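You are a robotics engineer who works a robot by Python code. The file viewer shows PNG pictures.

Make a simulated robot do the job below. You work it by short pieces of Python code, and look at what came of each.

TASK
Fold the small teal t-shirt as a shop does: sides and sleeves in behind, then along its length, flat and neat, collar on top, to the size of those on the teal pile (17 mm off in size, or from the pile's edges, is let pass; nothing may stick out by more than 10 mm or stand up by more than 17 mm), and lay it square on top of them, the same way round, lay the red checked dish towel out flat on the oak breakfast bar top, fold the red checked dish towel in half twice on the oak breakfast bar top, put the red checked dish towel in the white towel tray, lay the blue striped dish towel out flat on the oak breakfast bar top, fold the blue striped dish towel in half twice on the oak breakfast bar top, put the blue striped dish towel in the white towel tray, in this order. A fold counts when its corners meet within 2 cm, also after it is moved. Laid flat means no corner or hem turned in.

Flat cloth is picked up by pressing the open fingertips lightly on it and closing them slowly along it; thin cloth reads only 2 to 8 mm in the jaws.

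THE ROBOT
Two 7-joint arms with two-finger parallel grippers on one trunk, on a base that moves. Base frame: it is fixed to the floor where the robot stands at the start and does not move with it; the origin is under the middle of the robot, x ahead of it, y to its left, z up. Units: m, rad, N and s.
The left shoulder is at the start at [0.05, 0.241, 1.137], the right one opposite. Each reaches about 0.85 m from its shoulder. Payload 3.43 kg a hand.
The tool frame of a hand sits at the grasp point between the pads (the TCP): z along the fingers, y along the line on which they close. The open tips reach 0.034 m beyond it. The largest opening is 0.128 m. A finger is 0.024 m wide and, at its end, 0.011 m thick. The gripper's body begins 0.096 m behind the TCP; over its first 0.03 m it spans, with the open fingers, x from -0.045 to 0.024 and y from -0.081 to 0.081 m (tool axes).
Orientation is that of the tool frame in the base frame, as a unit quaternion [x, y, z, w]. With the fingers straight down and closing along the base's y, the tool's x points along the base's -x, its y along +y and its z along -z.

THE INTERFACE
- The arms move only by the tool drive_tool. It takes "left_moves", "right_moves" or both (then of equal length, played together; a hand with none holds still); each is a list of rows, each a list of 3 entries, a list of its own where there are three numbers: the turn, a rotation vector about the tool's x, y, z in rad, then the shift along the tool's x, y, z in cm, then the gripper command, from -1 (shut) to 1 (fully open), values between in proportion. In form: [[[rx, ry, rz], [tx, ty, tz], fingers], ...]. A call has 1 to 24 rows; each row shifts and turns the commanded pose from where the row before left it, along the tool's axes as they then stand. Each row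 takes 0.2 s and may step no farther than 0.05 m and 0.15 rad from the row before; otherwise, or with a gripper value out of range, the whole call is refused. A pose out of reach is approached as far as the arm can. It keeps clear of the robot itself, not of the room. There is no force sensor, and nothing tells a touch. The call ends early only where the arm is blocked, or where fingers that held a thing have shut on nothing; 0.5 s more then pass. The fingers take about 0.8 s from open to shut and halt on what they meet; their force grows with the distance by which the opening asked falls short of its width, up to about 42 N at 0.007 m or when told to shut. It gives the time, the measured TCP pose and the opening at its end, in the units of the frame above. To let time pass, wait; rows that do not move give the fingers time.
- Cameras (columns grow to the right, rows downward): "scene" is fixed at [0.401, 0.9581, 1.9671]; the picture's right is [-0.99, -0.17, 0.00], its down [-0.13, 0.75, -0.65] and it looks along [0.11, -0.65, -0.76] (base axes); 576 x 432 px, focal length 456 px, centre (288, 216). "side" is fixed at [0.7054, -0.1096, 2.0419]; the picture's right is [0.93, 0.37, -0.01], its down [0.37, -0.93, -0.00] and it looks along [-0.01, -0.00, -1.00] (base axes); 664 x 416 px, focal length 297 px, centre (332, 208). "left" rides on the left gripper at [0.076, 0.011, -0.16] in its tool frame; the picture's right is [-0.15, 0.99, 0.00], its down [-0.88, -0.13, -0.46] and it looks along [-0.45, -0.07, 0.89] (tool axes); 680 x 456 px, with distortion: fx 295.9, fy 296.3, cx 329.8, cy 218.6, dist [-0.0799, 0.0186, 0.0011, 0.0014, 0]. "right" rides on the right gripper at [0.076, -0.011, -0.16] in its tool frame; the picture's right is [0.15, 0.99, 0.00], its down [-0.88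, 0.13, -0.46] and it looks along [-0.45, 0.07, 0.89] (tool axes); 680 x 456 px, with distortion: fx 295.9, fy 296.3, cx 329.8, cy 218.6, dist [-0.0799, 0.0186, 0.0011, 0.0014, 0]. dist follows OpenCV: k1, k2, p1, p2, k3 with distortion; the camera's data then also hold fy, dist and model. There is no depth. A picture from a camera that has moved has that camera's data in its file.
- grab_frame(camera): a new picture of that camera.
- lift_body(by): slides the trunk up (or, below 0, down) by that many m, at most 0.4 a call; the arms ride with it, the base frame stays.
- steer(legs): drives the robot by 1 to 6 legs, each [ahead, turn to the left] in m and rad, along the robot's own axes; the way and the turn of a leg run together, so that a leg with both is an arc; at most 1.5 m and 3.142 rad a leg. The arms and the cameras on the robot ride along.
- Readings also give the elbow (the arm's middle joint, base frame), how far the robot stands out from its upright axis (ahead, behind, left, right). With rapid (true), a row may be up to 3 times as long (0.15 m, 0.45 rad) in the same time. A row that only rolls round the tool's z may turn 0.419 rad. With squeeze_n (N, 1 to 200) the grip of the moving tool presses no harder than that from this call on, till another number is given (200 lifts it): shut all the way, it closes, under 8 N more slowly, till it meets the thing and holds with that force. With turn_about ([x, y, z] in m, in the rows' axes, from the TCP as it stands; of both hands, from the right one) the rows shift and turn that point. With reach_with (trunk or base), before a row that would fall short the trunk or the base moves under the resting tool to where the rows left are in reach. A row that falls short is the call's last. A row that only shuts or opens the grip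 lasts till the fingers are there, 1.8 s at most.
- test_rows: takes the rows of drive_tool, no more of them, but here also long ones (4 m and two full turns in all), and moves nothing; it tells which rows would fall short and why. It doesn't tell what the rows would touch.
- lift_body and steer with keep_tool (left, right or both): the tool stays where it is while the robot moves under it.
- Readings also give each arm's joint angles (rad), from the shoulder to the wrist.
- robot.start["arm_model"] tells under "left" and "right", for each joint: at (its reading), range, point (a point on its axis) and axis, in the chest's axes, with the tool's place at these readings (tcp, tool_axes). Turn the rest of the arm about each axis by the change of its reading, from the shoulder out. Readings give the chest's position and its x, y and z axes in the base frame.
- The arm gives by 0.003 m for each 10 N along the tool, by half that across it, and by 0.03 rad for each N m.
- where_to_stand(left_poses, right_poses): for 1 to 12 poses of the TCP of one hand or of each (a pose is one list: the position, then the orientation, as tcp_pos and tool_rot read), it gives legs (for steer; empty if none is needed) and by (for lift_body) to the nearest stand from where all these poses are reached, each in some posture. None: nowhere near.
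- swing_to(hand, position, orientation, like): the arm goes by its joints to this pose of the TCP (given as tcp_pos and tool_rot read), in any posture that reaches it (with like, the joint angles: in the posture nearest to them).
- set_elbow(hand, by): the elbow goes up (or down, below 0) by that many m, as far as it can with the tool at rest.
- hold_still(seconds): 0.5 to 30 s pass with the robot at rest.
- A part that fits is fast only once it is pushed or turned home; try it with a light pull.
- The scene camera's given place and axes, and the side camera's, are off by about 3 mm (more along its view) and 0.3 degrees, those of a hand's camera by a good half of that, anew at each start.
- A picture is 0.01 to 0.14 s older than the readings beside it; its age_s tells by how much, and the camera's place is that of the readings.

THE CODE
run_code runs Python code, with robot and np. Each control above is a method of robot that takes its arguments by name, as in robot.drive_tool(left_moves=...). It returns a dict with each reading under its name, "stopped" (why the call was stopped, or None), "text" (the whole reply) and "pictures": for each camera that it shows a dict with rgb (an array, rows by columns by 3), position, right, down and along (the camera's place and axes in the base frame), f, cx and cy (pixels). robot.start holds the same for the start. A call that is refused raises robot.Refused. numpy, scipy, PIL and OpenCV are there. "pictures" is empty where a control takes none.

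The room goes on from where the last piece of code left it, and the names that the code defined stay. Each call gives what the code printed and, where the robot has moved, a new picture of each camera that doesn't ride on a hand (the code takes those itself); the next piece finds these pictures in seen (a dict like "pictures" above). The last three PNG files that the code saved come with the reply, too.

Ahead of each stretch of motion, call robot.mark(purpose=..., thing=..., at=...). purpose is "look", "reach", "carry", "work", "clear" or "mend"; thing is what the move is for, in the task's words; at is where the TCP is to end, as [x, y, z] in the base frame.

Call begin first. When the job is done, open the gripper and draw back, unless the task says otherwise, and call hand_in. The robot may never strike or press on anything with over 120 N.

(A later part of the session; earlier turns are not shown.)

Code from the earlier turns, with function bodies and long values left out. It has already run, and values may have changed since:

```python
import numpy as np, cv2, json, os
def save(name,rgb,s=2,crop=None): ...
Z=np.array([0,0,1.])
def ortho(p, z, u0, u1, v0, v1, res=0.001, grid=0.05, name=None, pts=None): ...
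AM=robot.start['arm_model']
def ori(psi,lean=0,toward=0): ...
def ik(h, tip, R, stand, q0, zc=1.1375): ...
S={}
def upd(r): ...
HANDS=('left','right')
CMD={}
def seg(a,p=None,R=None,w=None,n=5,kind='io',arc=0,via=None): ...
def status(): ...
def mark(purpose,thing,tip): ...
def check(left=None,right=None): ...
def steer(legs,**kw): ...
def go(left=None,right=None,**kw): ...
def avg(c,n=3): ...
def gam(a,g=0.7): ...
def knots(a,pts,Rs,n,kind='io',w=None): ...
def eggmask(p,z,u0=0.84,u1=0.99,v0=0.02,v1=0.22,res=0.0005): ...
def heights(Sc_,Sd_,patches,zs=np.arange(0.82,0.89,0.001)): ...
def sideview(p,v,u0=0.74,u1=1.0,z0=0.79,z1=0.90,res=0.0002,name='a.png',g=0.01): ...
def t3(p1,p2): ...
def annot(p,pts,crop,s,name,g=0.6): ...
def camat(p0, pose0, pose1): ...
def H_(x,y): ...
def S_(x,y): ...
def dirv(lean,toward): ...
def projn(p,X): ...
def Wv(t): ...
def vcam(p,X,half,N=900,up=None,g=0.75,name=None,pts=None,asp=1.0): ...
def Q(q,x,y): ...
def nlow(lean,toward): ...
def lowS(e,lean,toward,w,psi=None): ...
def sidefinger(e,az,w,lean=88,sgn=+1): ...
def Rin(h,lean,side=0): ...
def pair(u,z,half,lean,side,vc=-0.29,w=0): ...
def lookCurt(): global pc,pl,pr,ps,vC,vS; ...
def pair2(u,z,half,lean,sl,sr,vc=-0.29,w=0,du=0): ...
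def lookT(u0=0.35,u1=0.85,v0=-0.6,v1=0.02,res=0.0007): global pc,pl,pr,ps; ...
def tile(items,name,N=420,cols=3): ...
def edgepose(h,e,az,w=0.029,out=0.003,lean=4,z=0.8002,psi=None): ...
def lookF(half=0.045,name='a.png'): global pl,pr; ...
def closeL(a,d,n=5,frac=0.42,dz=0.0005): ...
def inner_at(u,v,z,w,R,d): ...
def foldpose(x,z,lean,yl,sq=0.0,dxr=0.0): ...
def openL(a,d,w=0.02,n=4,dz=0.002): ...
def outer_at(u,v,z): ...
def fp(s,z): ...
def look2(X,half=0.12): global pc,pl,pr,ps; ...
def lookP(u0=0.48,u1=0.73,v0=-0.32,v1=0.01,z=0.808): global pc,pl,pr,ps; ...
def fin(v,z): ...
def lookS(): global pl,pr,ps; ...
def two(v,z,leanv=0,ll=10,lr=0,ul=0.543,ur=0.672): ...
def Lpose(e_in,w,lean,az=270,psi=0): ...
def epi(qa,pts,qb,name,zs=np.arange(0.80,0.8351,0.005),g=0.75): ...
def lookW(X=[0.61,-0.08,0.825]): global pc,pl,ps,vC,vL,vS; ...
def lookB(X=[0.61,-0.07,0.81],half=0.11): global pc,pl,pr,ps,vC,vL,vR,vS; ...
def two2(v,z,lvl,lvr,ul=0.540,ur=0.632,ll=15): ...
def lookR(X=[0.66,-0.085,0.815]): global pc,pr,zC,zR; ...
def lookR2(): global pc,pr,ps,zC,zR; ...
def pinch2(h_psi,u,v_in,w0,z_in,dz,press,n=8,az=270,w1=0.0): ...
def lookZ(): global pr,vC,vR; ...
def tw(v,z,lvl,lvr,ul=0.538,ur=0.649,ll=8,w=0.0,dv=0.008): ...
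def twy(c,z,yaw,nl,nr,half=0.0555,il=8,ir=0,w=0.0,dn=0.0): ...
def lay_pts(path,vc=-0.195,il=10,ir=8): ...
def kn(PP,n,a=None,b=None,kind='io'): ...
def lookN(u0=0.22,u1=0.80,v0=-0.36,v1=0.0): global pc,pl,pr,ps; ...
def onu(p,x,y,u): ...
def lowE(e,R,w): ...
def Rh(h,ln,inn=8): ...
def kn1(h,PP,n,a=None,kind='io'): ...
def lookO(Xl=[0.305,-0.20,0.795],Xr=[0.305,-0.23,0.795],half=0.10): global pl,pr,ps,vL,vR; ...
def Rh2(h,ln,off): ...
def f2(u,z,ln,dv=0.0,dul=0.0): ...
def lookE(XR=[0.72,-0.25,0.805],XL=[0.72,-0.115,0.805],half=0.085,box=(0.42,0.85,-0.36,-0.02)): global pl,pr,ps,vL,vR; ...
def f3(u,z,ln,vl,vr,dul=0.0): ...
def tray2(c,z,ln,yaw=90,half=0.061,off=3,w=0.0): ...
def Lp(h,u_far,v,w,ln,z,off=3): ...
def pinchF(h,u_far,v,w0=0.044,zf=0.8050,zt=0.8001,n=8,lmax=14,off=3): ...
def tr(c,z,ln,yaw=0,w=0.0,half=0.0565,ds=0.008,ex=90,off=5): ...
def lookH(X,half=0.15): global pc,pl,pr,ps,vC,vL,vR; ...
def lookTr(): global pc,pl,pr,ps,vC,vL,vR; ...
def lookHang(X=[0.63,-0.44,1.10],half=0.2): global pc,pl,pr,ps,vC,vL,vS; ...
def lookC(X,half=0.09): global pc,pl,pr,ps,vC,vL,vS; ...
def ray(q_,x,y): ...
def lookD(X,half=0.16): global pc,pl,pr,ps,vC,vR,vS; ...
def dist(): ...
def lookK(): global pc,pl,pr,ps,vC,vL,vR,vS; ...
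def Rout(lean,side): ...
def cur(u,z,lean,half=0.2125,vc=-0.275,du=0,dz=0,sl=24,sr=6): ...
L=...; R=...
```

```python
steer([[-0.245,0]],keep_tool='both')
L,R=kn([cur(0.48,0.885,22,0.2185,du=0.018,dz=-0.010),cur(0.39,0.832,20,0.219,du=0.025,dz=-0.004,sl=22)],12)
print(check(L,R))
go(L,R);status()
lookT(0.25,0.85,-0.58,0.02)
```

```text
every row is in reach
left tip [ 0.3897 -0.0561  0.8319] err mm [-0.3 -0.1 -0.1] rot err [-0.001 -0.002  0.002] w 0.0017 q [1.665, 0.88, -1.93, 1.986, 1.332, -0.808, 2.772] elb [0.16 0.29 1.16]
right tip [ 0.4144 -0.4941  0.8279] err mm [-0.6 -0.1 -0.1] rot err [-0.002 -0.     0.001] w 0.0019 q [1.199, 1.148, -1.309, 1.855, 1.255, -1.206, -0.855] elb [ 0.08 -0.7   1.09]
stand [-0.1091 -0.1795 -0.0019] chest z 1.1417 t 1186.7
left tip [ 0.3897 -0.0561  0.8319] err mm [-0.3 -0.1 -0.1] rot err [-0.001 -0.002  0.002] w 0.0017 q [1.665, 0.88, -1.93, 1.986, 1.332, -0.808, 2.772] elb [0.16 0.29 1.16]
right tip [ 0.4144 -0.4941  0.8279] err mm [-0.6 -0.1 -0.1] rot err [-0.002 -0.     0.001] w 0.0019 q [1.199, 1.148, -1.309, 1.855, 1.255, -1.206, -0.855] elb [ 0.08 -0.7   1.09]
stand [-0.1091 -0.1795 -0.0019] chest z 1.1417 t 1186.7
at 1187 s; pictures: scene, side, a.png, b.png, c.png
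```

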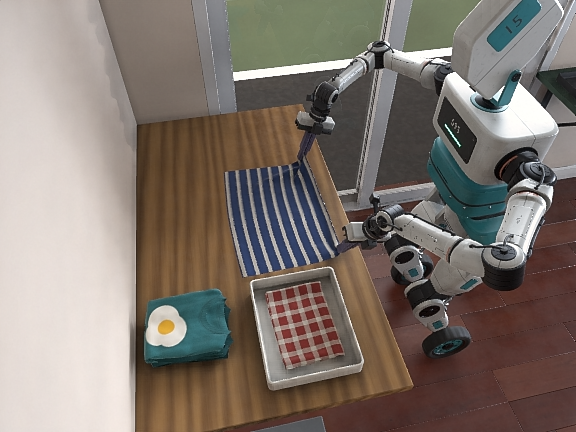

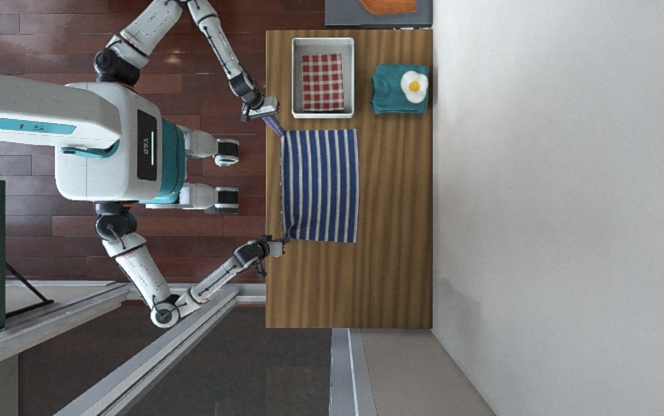

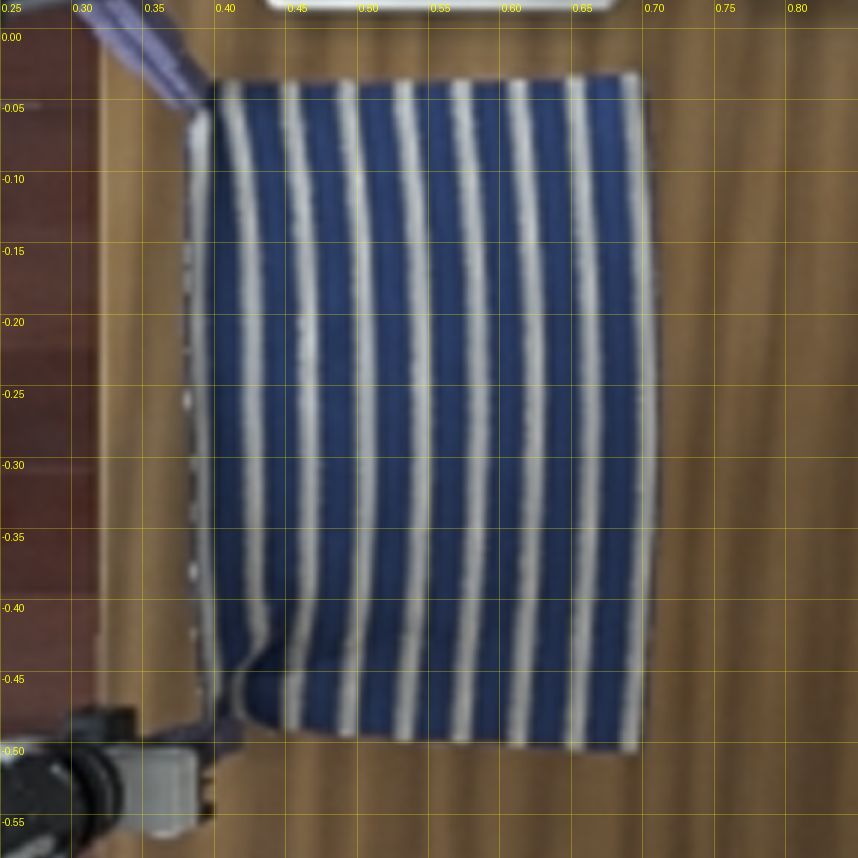

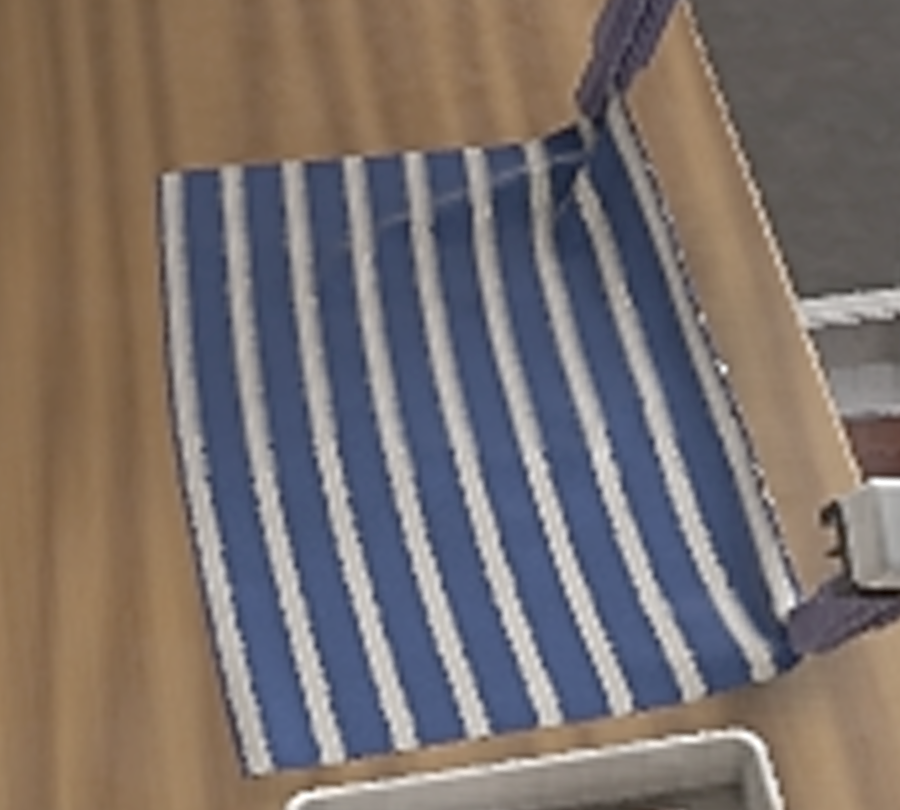

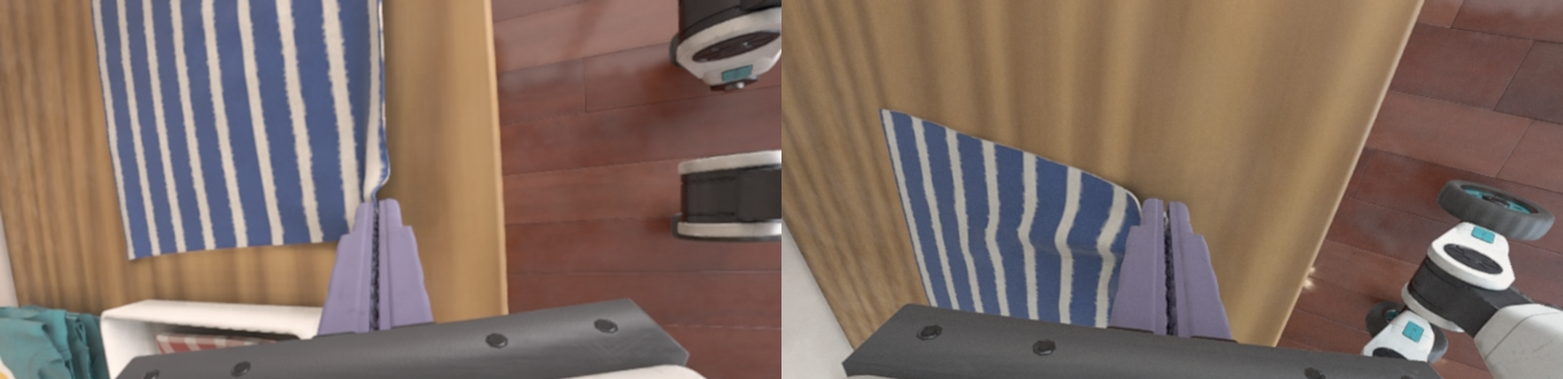

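```python
PL=(np.array([0.352,-0.054,0.811]),Rin('left',22,22),0.0)
PR=(np.array([0.379,-0.499,0.811]),Rout(36,8),0.0)
L=seg(CMD['left'],*PL,n=7);R=seg(CMD['right'],*PR,n=7)
print(check(L,R))
go(L,R);status()
lookT(0.25,0.85,-0.58,0.02)
```

```text
every row is in reach
left tip [ 0.3518 -0.0546  0.8103] err mm [-0.2 -0.6 -0.7] rot err [-0.003  0.004  0.003] w 0.0017 q [1.597, 0.942, -1.95, 2.138, 1.094, -0.806, 2.953] elb [0.14 0.3  1.14]
right tip [ 0.3788 -0.4991  0.8111] err mm [-0.2 -0.1  0.1] rot err [-0.001 -0.     0.001] w 0.0019 q [0.988, 1.4, -1.358, 2.171, 0.812, -0.84, -0.552] elb [ 0.   -0.72  1.11]
stand [-0.1091 -0.1795 -0.0019] chest z 1.1417 t 1188.8
left tip [ 0.3518 -0.0546  0.8103] err mm [-0.2 -0.6 -0.7] rot err [-0.003  0.004  0.003] w 0.0017 q [1.597, 0.942, -1.95, 2.138, 1.094, -0.806, 2.953] elb [0.14 0.3  1.14]
right tip [ 0.3788 -0.4991  0.8111] err mm [-0.2 -0.1  0.1] rot err [-0.001 -0.     0.001] w 0.0019 q [0.988, 1.4, -1.358, 2.171, 0.812, -0.84, -0.552] elb [ 0.   -0.72  1.11]
stand [-0.1091 -0.1795 -0.0019] chest z 1.1417 t 1188.8
at 1189 s; pictures: scene, side, a.png, b.png, c.png
```

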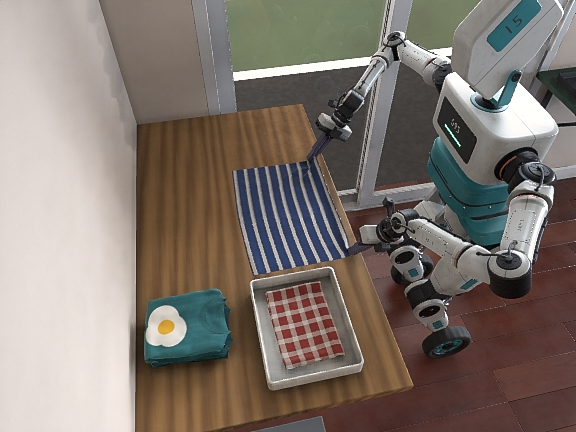

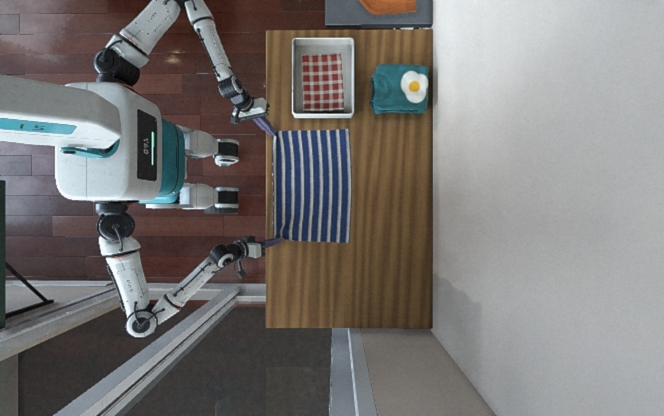

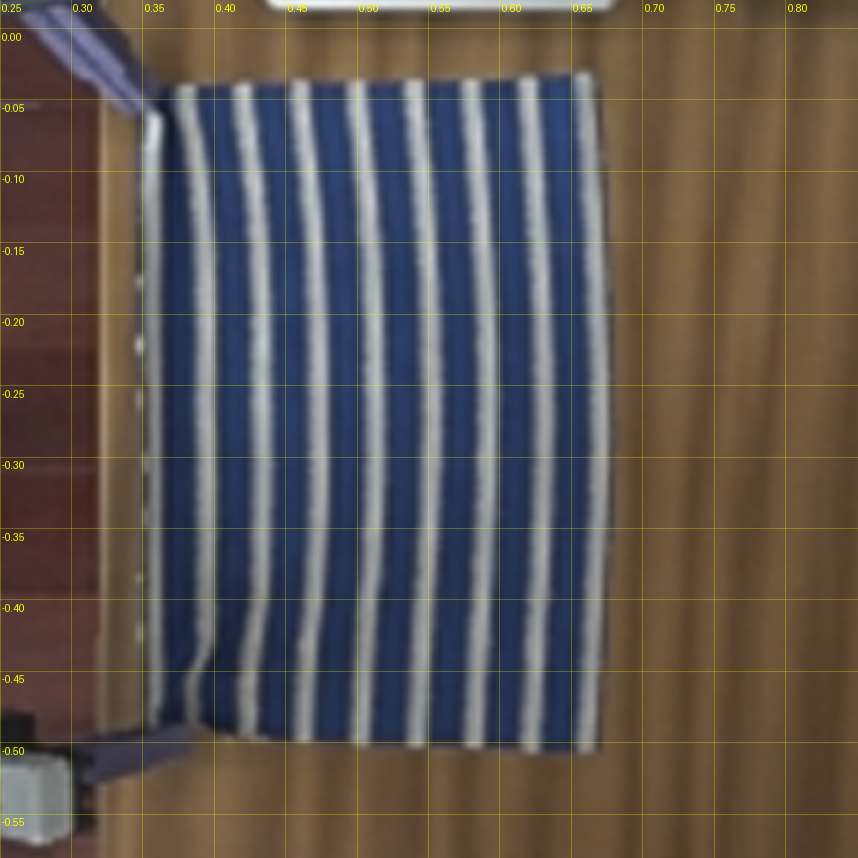

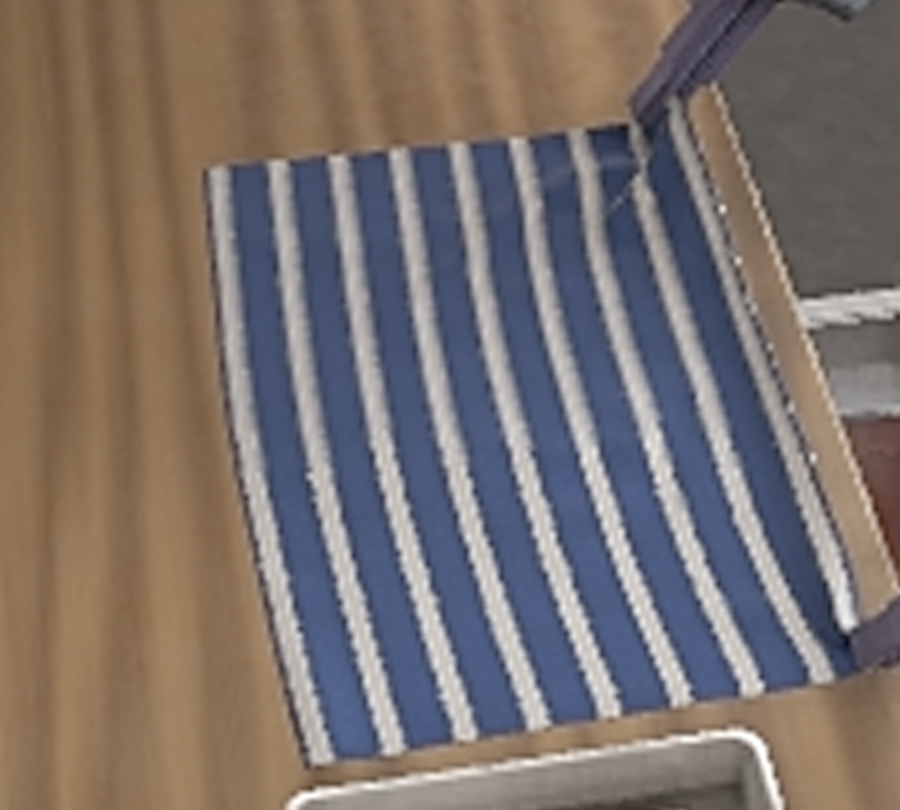

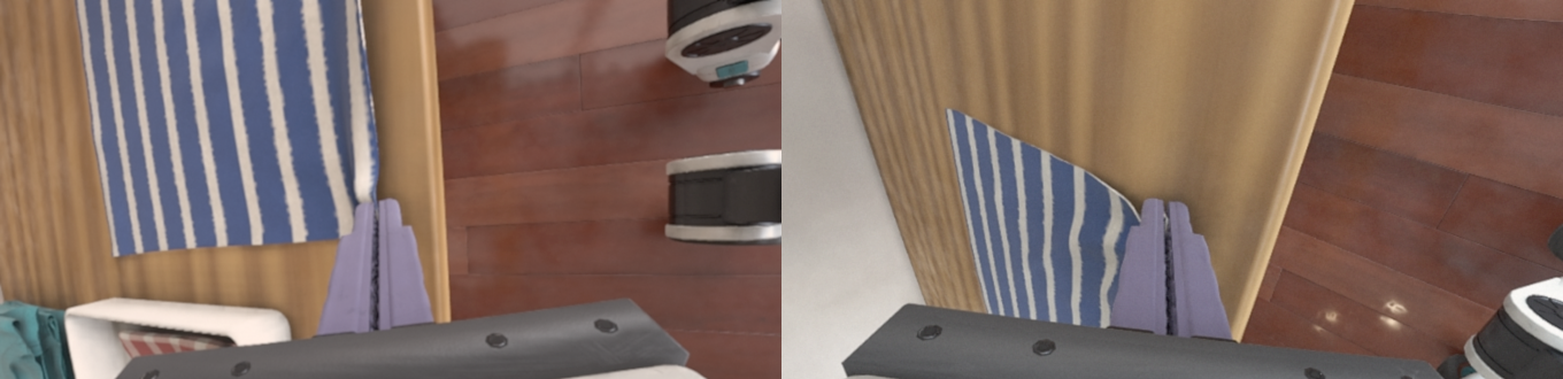

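```python
mark('clear','blue striped dish towel',[0.335,-0.11,0.86])
def relN(a,w,n=3,dz=-0.002):
    y=a[1][:,1]*np.sign(a[1][0,1])
    return [(a[0]+y*(w/2)*k/n*0.6+Z*dz*k/n,a[1],w*k/n) for k in range(1,n+1)]
Lo=relN(CMD['left'],0.024,dz=0.0);Ro=relN(CMD['right'],0.024,dz=-0.001)
Lo+= [Lo[-1]];Ro+=[Ro[-1]]
a=Lo[-1];b=Ro[-1]
L2=knots(a,[a[0]+[-0.012,0.004,0.012],a[0]+[-0.022,-0.005,0.04],[0.34,-0.11,0.865]],[a[1],Rin('left',15,20),Rin('left',6,10)],10,w=[0.026,0.034,0.045])
R2=knots(b,[b[0]+[-0.024,-0.004,0.006],b[0]+[-0.05,-0.002,0.035],[0.34,-0.44,0.865]],[b[1],Rout(25,6),Rout(6,3)],10,w=[0.026,0.034,0.045])
print(check(Lo+L2,Ro+R2))
go(Lo+L2,Ro+R2);status()
lookT(0.25,0.85,-0.58,0.02)
```

```text
every row is in reach
left tip [ 0.3403 -0.1105  0.8645] err mm [ 0.3 -0.5 -0.5] rot err [-0.002 -0.005  0.004] w 0.0458 q [1.792, 0.571, -1.871, 1.897, 1.634, -1.145, 2.883] elb [0.21 0.21 1.19]
right tip [ 0.3399 -0.4395  0.8656] err mm [-0.1  0.5  0.6] rot err [-0.004  0.002  0.   ] w 0.0454 q [1.272, 1.021, -1.227, 1.969, 1.41, -1.611, -0.665] elb [ 0.11 -0.68  1.09]
stand [-0.1091 -0.1795 -0.0019] chest z 1.1398 t 1192.4
left tip [ 0.3403 -0.1105  0.8645] err mm [ 0.3 -0.5 -0.5] rot err [-0.002 -0.005  0.004] w 0.0458 q [1.792, 0.571, -1.871, 1.897, 1.634, -1.145, 2.883] elb [0.21 0.21 1.19]
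right tip [ 0.3399 -0.4395  0.8656] err mm [-0.1  0.5  0.6] rot err [-0.004  0.002  0.   ] w 0.0454 q [1.272, 1.021, -1.227, 1.969, 1.41, -1.611, -0.665] elb [ 0.11 -0.68  1.09]
stand [-0.1091 -0.1795 -0.0019] chest z 1.1398 t 1192.4
at 1192 s; pictures: scene, side, a.png, b.png, c.png
```

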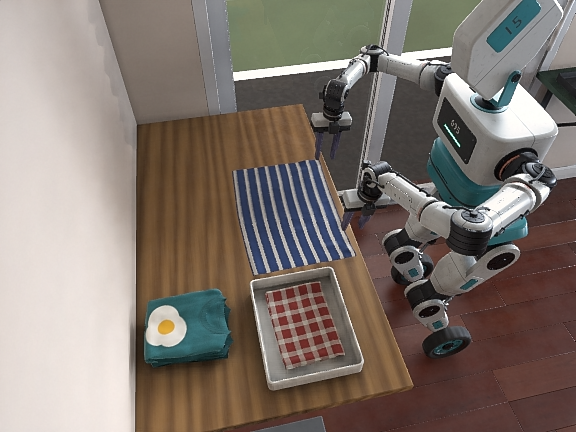

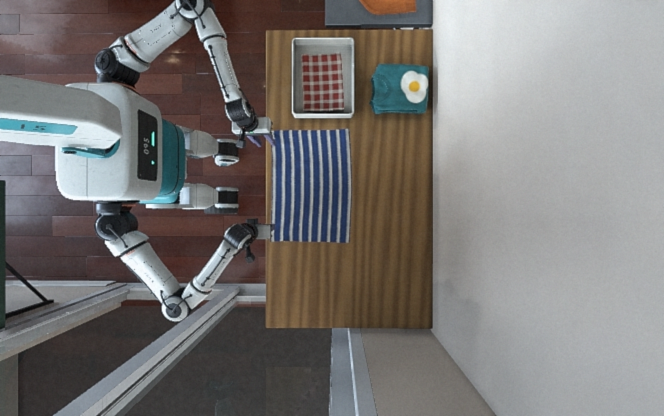

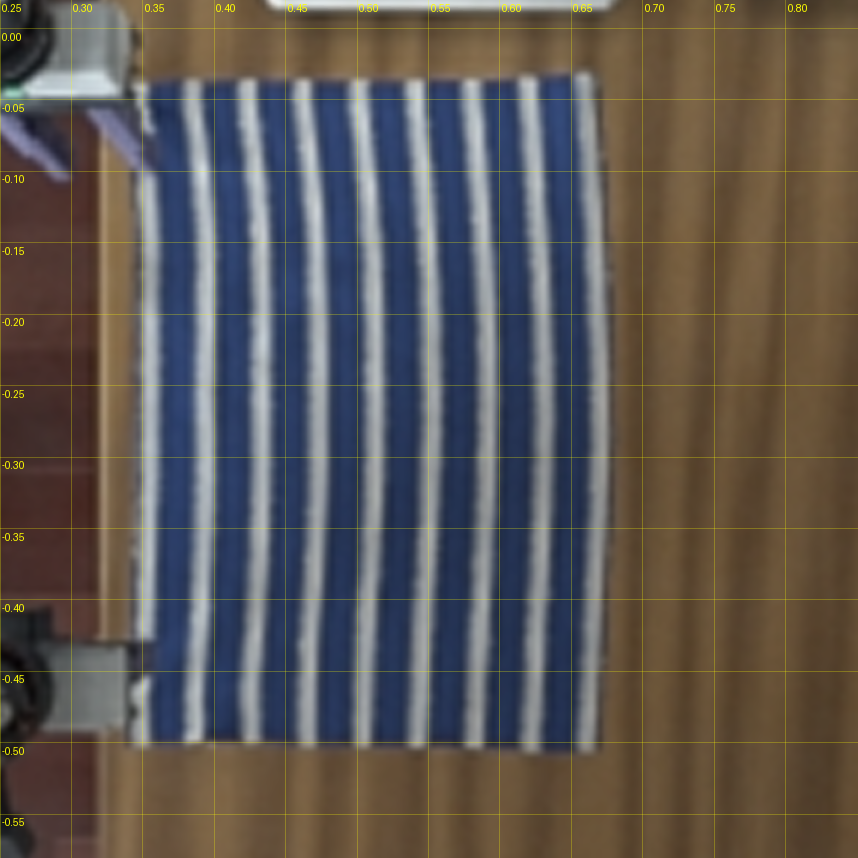

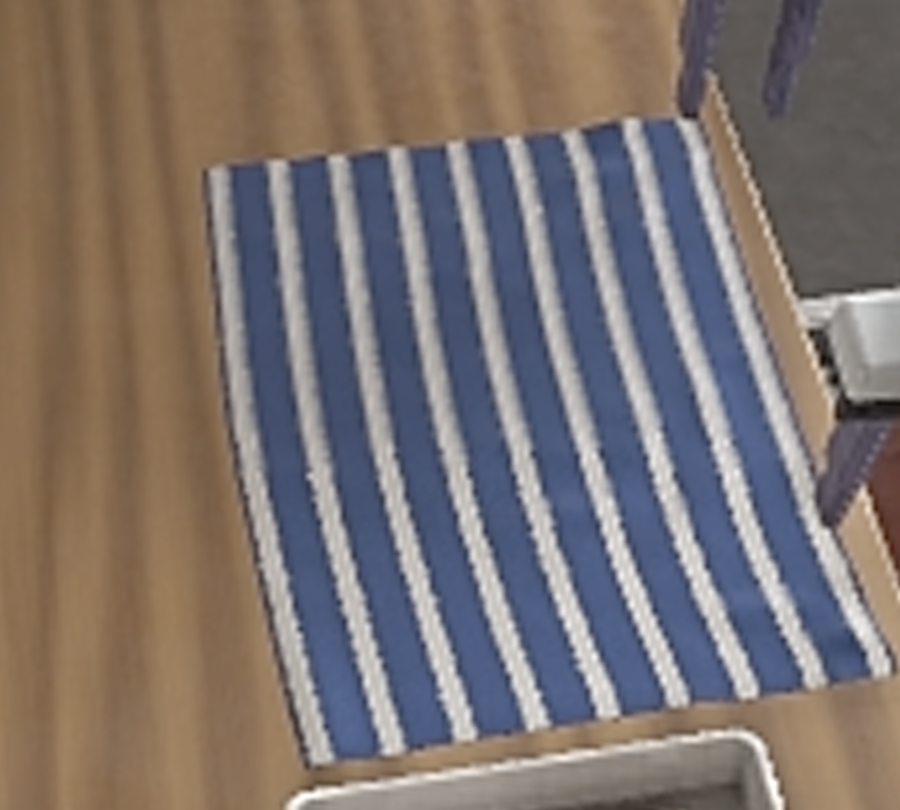

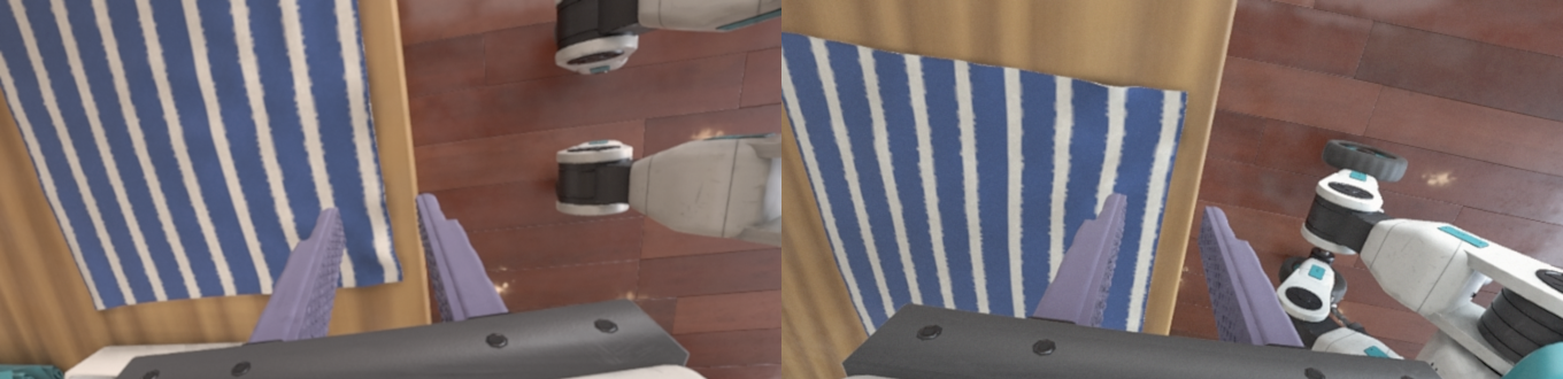

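```python
upd(robot.hold_still(seconds=1.5))
pl=avg('left',3);pr=avg('right',3)
ortho(pl,0.802,0.29,0.70,-0.30,-0.01,res=0.0004,grid=0.02,name='a.png')
ortho(pr,0.802,0.29,0.70,-0.54,-0.36,res=0.0004,grid=0.02,name='b.png')
```

```text
at 1194 s; pictures: scene, side, a.png, b.png
```

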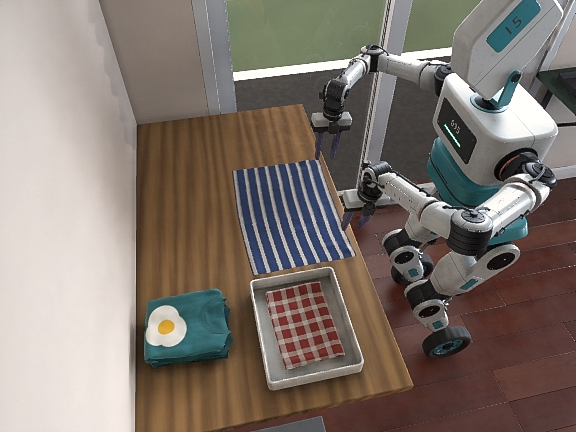

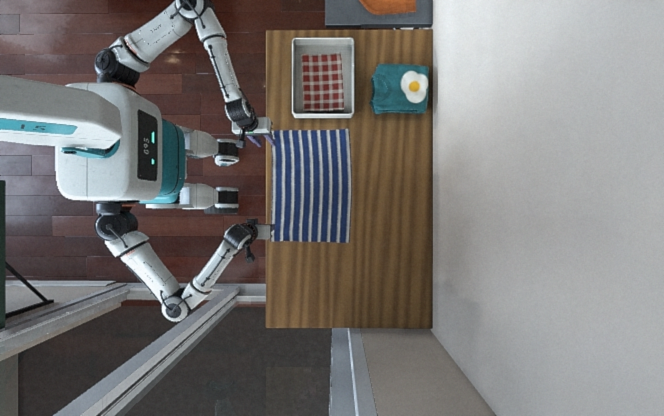

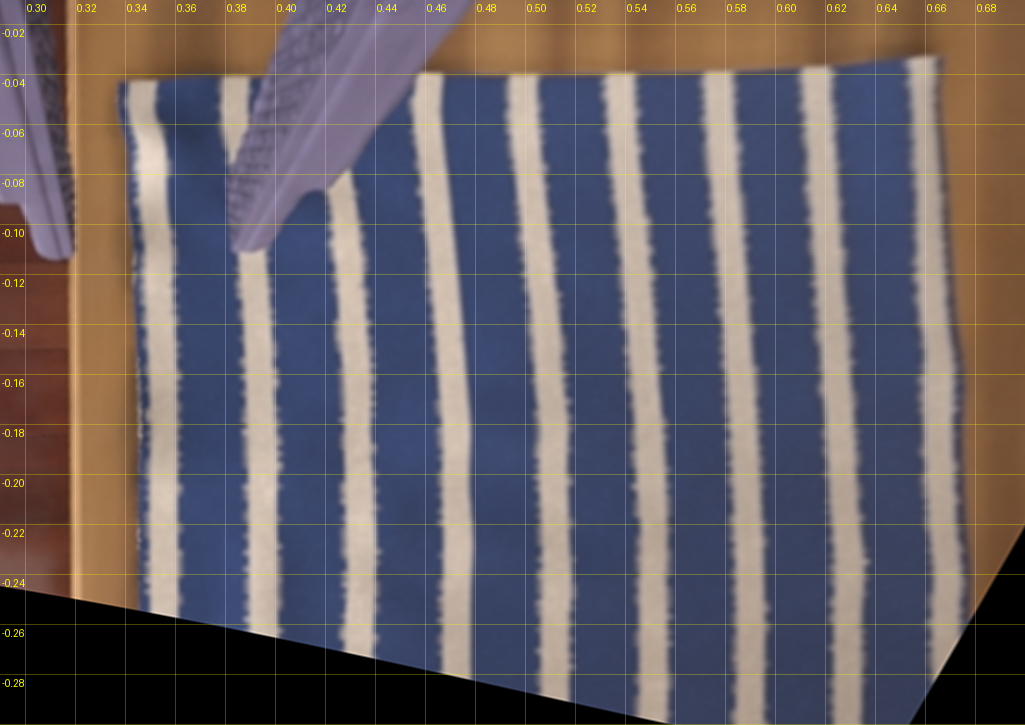

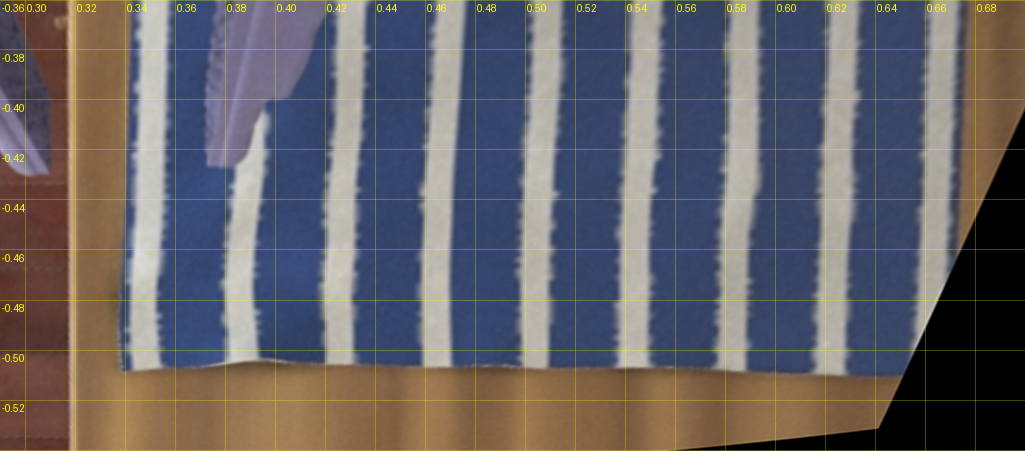

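```python
mark('reach','blue striped dish towel',[0.355,-0.125,0.80])
pL=pinch2(90,0.373,-0.125,0.039,0.8016,0.0013,0.0012,n=7,az=0)
pR=pinch2(90,0.371,-0.42,0.039,0.8016,0.0013,0.0012,n=7,az=0)
def desc(h,p,n=6,hz=0.012):
    return knots(CMD[h],[p[0]+Z*hz,p[0]],[p[1],p[1]],n,w=[p[2],p[2]])
L=desc('left',pL[0])+pL+[pL[-1]];R=desc('right',pR[0])+pR+[pR[-1]]
endL=(np.array([0.307,-0.125,0.810]),Rin('left',25,10),0.);endR=(np.array([0.307,-0.42,0.810]),Rout(30,0),0.)
print(check(L+seg(L[-1],*endL,n=6),R+seg(R[-1],*endR,n=6)))
go(L,R);status()
pl=avg('left',3);pr=avg('right',3)
save('c.png',np.hstack([gam(pl['rgb'],0.8),gam(pr['rgb'],0.8)])[:330],1.15)
```

```text
every row is in reach
left tip [ 0.3707 -0.1261  0.8014] err mm [-0.3 -1.1  1.7] rot err [-0.003  0.002  0.   ] w 0.0019 q [1.693, 0.312, -1.95, 1.613, 1.595, -1.199, 2.864] elb [0.24 0.14 1.17]
right tip [ 0.3687 -0.4188  0.8025] err mm [-0.3  1.2  2.8] rot err [ 0.001 -0.001  0.005] w 0.0023 q [1.222, 0.866, -1.337, 1.808, 1.276, -1.532, -0.665] elb [ 0.15 -0.64  1.07]
stand [-0.1091 -0.1795 -0.0019] chest z 1.14 t 1197.4
left tip [ 0.3707 -0.1261  0.8014] err mm [-0.3 -1.1  1.7] rot err [-0.003  0.002  0.   ] w 0.0019 q [1.693, 0.312, -1.95, 1.613, 1.595, -1.199, 2.864] elb [0.24 0.14 1.17]
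right tip [ 0.3687 -0.4188  0.8025] err mm [-0.3  1.2  2.8] rot err [ 0.001 -0.001  0.005] w 0.0023 q [1.222, 0.866, -1.337, 1.808, 1.276, -1.532, -0.665] elb [ 0.15 -0.64  1.07]
stand [-0.1091 -0.1795 -0.0019] chest z 1.14 t 1197.4
at 1197 s; pictures: scene, side, c.png
```

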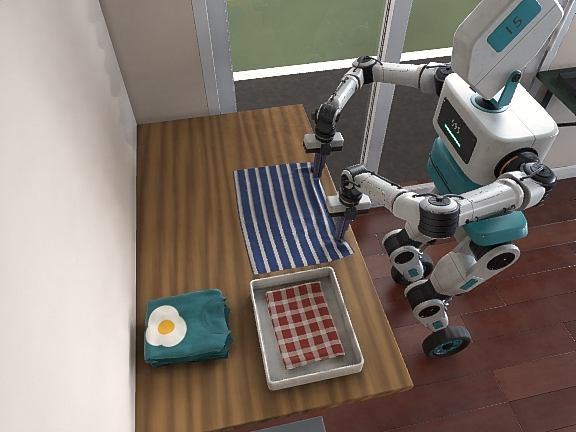

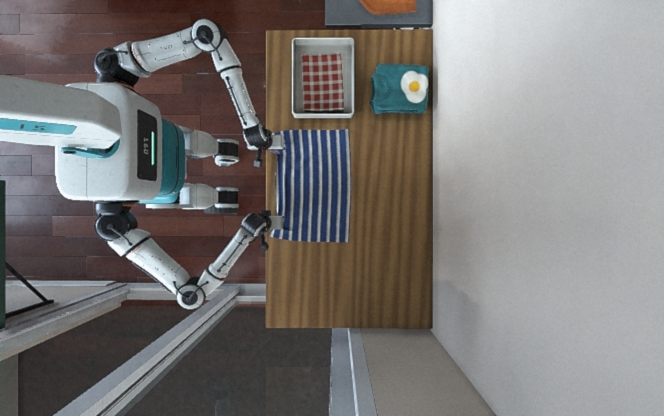

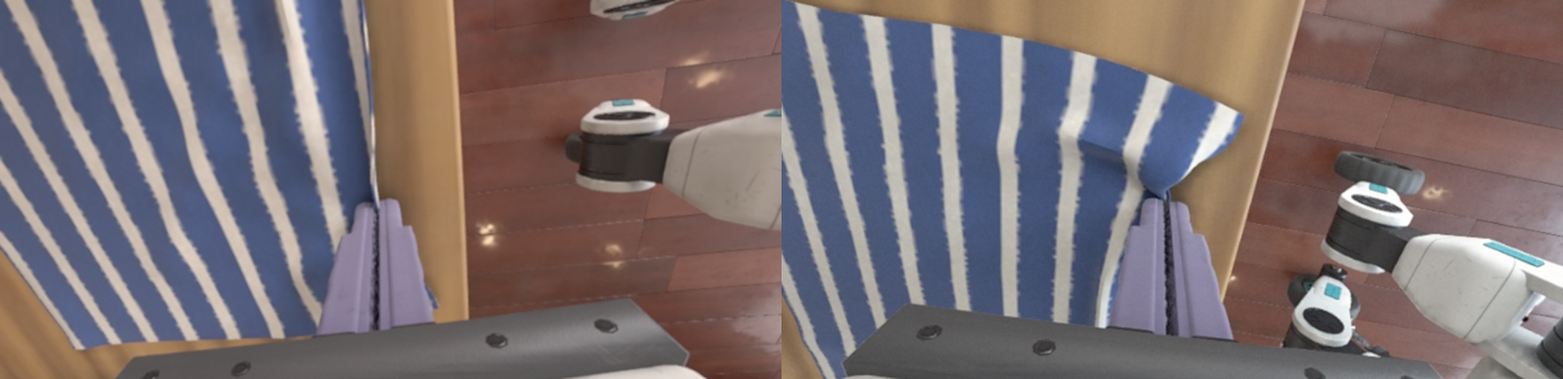

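```python
mark('work','blue striped dish towel',[0.305,-0.125,0.81])
PP=[[(np.array([0.355,-0.124,0.826]),Rin('left',8,3),0.),(np.array([0.353,-0.421,0.826]),Rout(10,0),0.)],
    [(np.array([0.322,-0.123,0.826]),Rin('left',18,7),0.),(np.array([0.321,-0.422,0.826]),Rout(22,0),0.)],
    [(np.array([0.306,-0.123,0.808]),Rin('left',28,10),0.),(np.array([0.305,-0.422,0.808]),Rout(34,0),0.)]]
L,R=kn(PP,10)
print(check(L,R))
go(L,R);status()
lookT(0.22,0.82,-0.58,0.02)
```

```text
every row is in reach
left tip [ 0.3061 -0.1243  0.8082] err mm [ 0.1 -1.3  0.2] rot err [-0.006  0.003 -0.003] w 0.0019 q [0.84, 0.548, -1.229, 2.272, 0.56, -1.669, 3.002] elb [0.15 0.21 0.96]
right tip [ 0.3043 -0.4199  0.8091] err mm [-0.7  2.1  1.1] rot err [0.007 0.001 0.003] w 0.0017 q [1.002, 1.201, -1.461, 2.478, 0.531, -1.325, -0.183] elb [ 0.05 -0.7   1.07]
stand [-0.1091 -0.1795 -0.0019] chest z 1.1396 t 1200.3
left tip [ 0.3061 -0.1243  0.8082] err mm [ 0.1 -1.3  0.2] rot err [-0.006  0.003 -0.003] w 0.0019 q [0.84, 0.548, -1.229, 2.272, 0.56, -1.669, 3.002] elb [0.15 0.21 0.96]
right tip [ 0.3043 -0.4199  0.8091] err mm [-0.7  2.1  1.1] rot err [0.007 0.001 0.003] w 0.0017 q [1.002, 1.201, -1.461, 2.478, 0.531, -1.325, -0.183] elb [ 0.05 -0.7   1.07]
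stand [-0.1091 -0.1795 -0.0019] chest z 1.1396 t 1200.3
at 1201 s; pictures: scene, side, a.png, b.png, c.png
```

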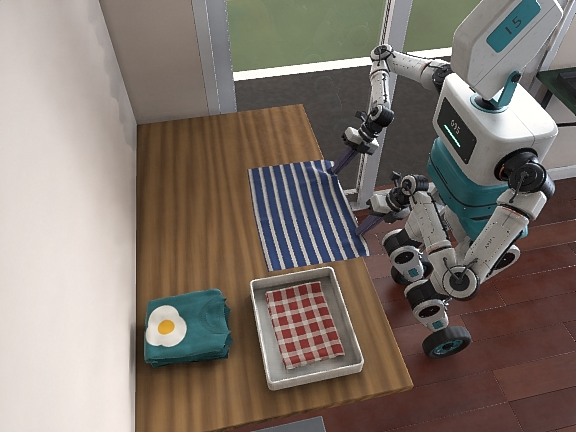

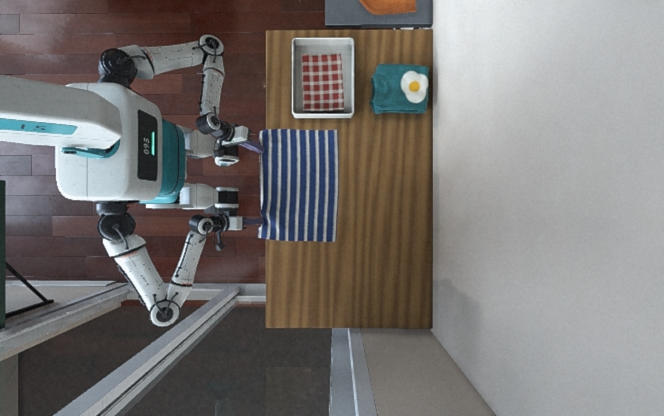

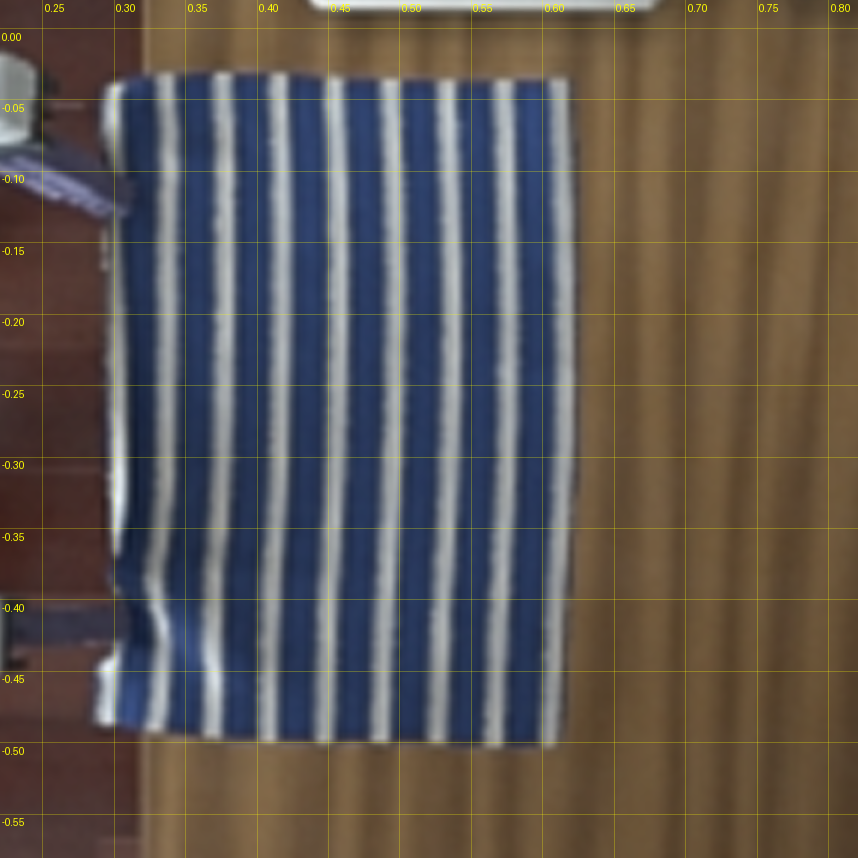

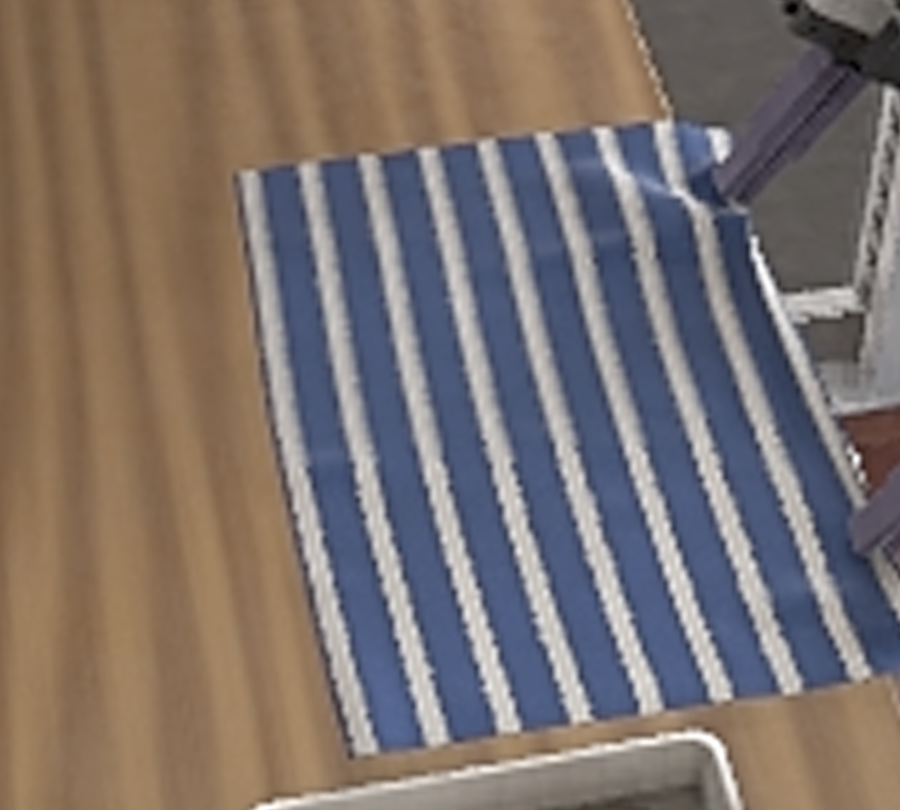

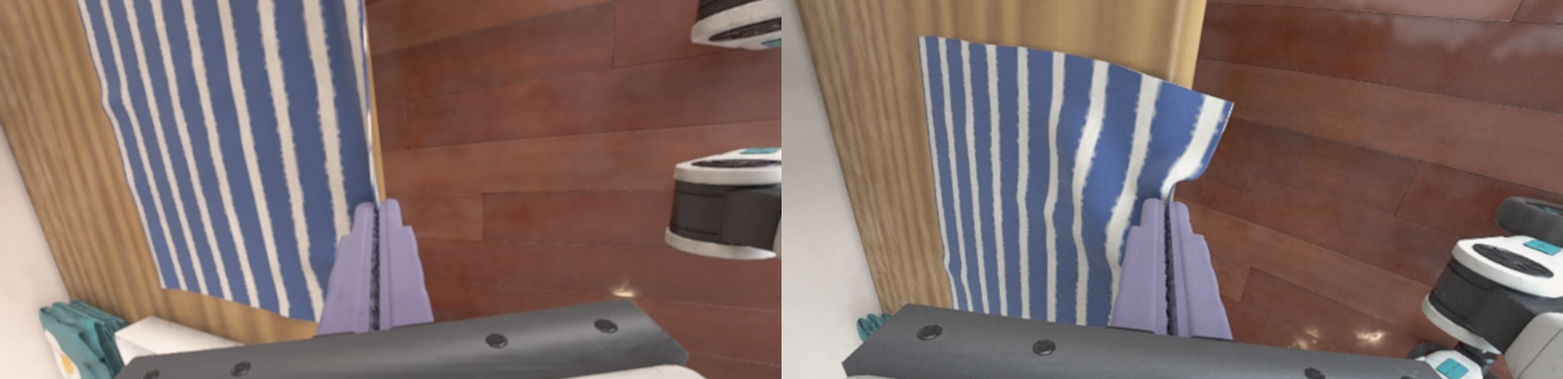

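```python
L=seg(CMD['left'],[0.293,-0.127,0.806],Rin('left',24,10),n=3);R=seg(CMD['right'],[0.297,-0.419,0.806],Rout(36,0),n=3)
go(L,R)
mark('clear','blue striped dish towel',[0.275,-0.13,0.86])
def relM(a,w,n=3):
    y=a[1][:,1]*np.sign(a[1][0,1])
    return [(a[0]-y*(w/2)*k/n*0.8,a[1],w*k/n) for k in range(1,n+1)]
Lo=relM(CMD['left'],0.036);Ro=relM(CMD['right'],0.036);Lo+=[Lo[-1]];Ro+=[Ro[-1]]
a=Lo[-1];b=Ro[-1]
L2=knots(a,[a[0]+[-0.008,0,0.02],[0.285,-0.135,0.865]],[Rin('left',16,8),ori(75,5,0)],7,w=[0.038,0.04])
R2=knots(b,[b[0]+[-0.012,0,0.02],[0.285,-0.44,0.865]],[Rout(28,0),ori(90,10,0)],7,w=[0.038,0.04])
print(check(Lo+L2,Ro+R2))
go(Lo+L2,Ro+R2);status()
lookT(0.22,0.82,-0.58,0.02)
```

```text
left tip [ 0.2932 -0.1274  0.8061] err mm [ 0.2 -0.4  0.1] rot err [-0.003 -0.001  0.003] w 0.0019 q [0.787, 0.51, -1.155, 2.264, 0.606, -1.731, 2.967] elb [0.15 0.2  0.95]
right tip [ 0.2972 -0.4186  0.8056] err mm [ 0.2  0.4 -0.4] rot err [0.002 0.007 0.003] w 0.0017 q [0.963, 1.204, -1.484, 2.508, 0.436, -1.333, -0.145] elb [ 0.05 -0.7   1.07]
stand [-0.1091 -0.1796 -0.0019] chest z 1.1398 t 1201.6
right hand would fall short: row 1, 3 (row 1: joint 4 at its end (1 is at the shoulder); short by 0.004 m and 0.0 rad; another posture of the arm reaches the last pose; with reach_with the robot looks for a place from which the rows are in reach)
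Traceback (most recent call last):
  File "code476", line 12, in <module>
    go(Lo+L2,Ro+R2);status()
    ~~^^^^^^^^^^^^^
  File "code45", line 14, in go
    return _go(out.get('left'),out.get('right'),**kw)
  File "code16", line 14, in go
    if 'every row is in reach' not in t: raise RuntimeError('not run: '+t)
                                         ^^^^^^^^^^^^^^^^^^^^^^^^^^^^^^^^^
RuntimeError: not run: right hand would fall short: row 1, 3 (row 1: joint 4 at its end (1 is at the shoulder); short by 0.004 m and 0.0 rad; another posture of the arm reaches the last pose; with reach_with the robot looks for a place from which the rows are in reach)
at 1202 s; pictures: scene, side
```

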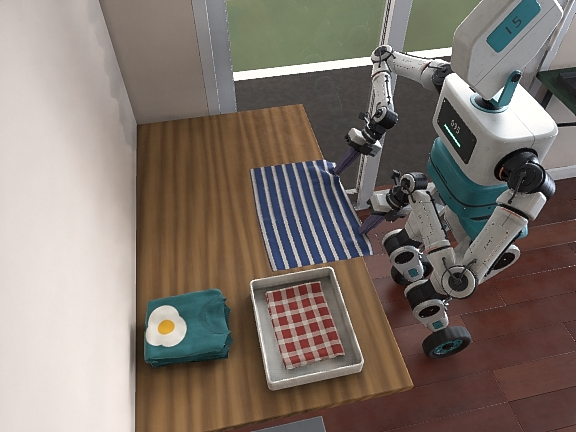

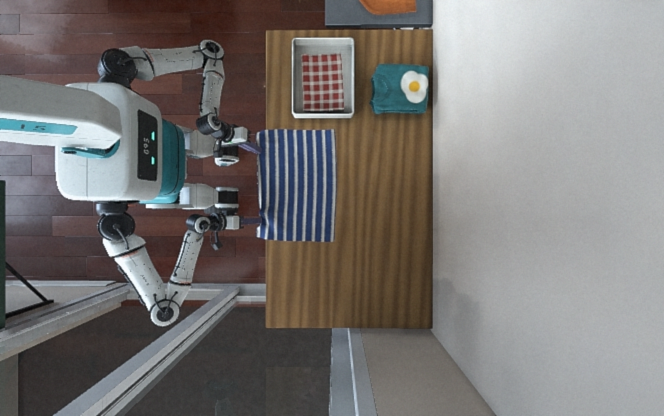

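```python
b0=CMD['right']
Ro=seg(b0,b0[0]+[-0.012,0,-0.007],Rout(28,0),0.036,n=3,kind='l');Ro+=[Ro[-1]]
b=Ro[-1]
R2=knots(b,[b[0]+[-0.012,0,0.02],[0.285,-0.44,0.865]],[Rout(18,0),ori(90,5,0)],7,w=[0.038,0.04])
print(check(Lo+L2,Ro+R2))
go(Lo+L2,Ro+R2);status()
lookT(0.22,0.82,-0.58,0.02)
```

```text
every row is in reach
left tip [ 0.2854 -0.1353  0.8648] err mm [ 0.4 -0.3 -0.2] rot err [-0.001 -0.     0.001] w 0.0393 q [1.171, 0.332, -1.173, 1.958, 1.206, -1.93, 2.78] elb [0.22 0.15 1.03]
right tip [ 0.2845 -0.4396  0.8656] err mm [-0.5  0.4  0.6] rot err [0.003 0.    0.005] w 0.0388 q [1.285, 1.101, -1.26, 2.173, 1.422, -1.641, -0.538] elb [ 0.09 -0.69  1.1 ]
stand [-0.1091 -0.1796 -0.0019] chest z 1.1394 t 1204.3
left tip [ 0.2854 -0.1353  0.8648] err mm [ 0.4 -0.3 -0.2] rot err [-0.001 -0.     0.001] w 0.0393 q [1.171, 0.332, -1.173, 1.958, 1.206, -1.93, 2.78] elb [0.22 0.15 1.03]
right tip [ 0.2845 -0.4396  0.8656] err mm [-0.5  0.4  0.6] rot err [0.003 0.    0.005] w 0.0388 q [1.285, 1.101, -1.26, 2.173, 1.422, -1.641, -0.538] elb [ 0.09 -0.69  1.1 ]
stand [-0.1091 -0.1796 -0.0019] chest z 1.1394 t 1204.3
at 1204 s; pictures: scene, side, a.png, b.png, c.png
```

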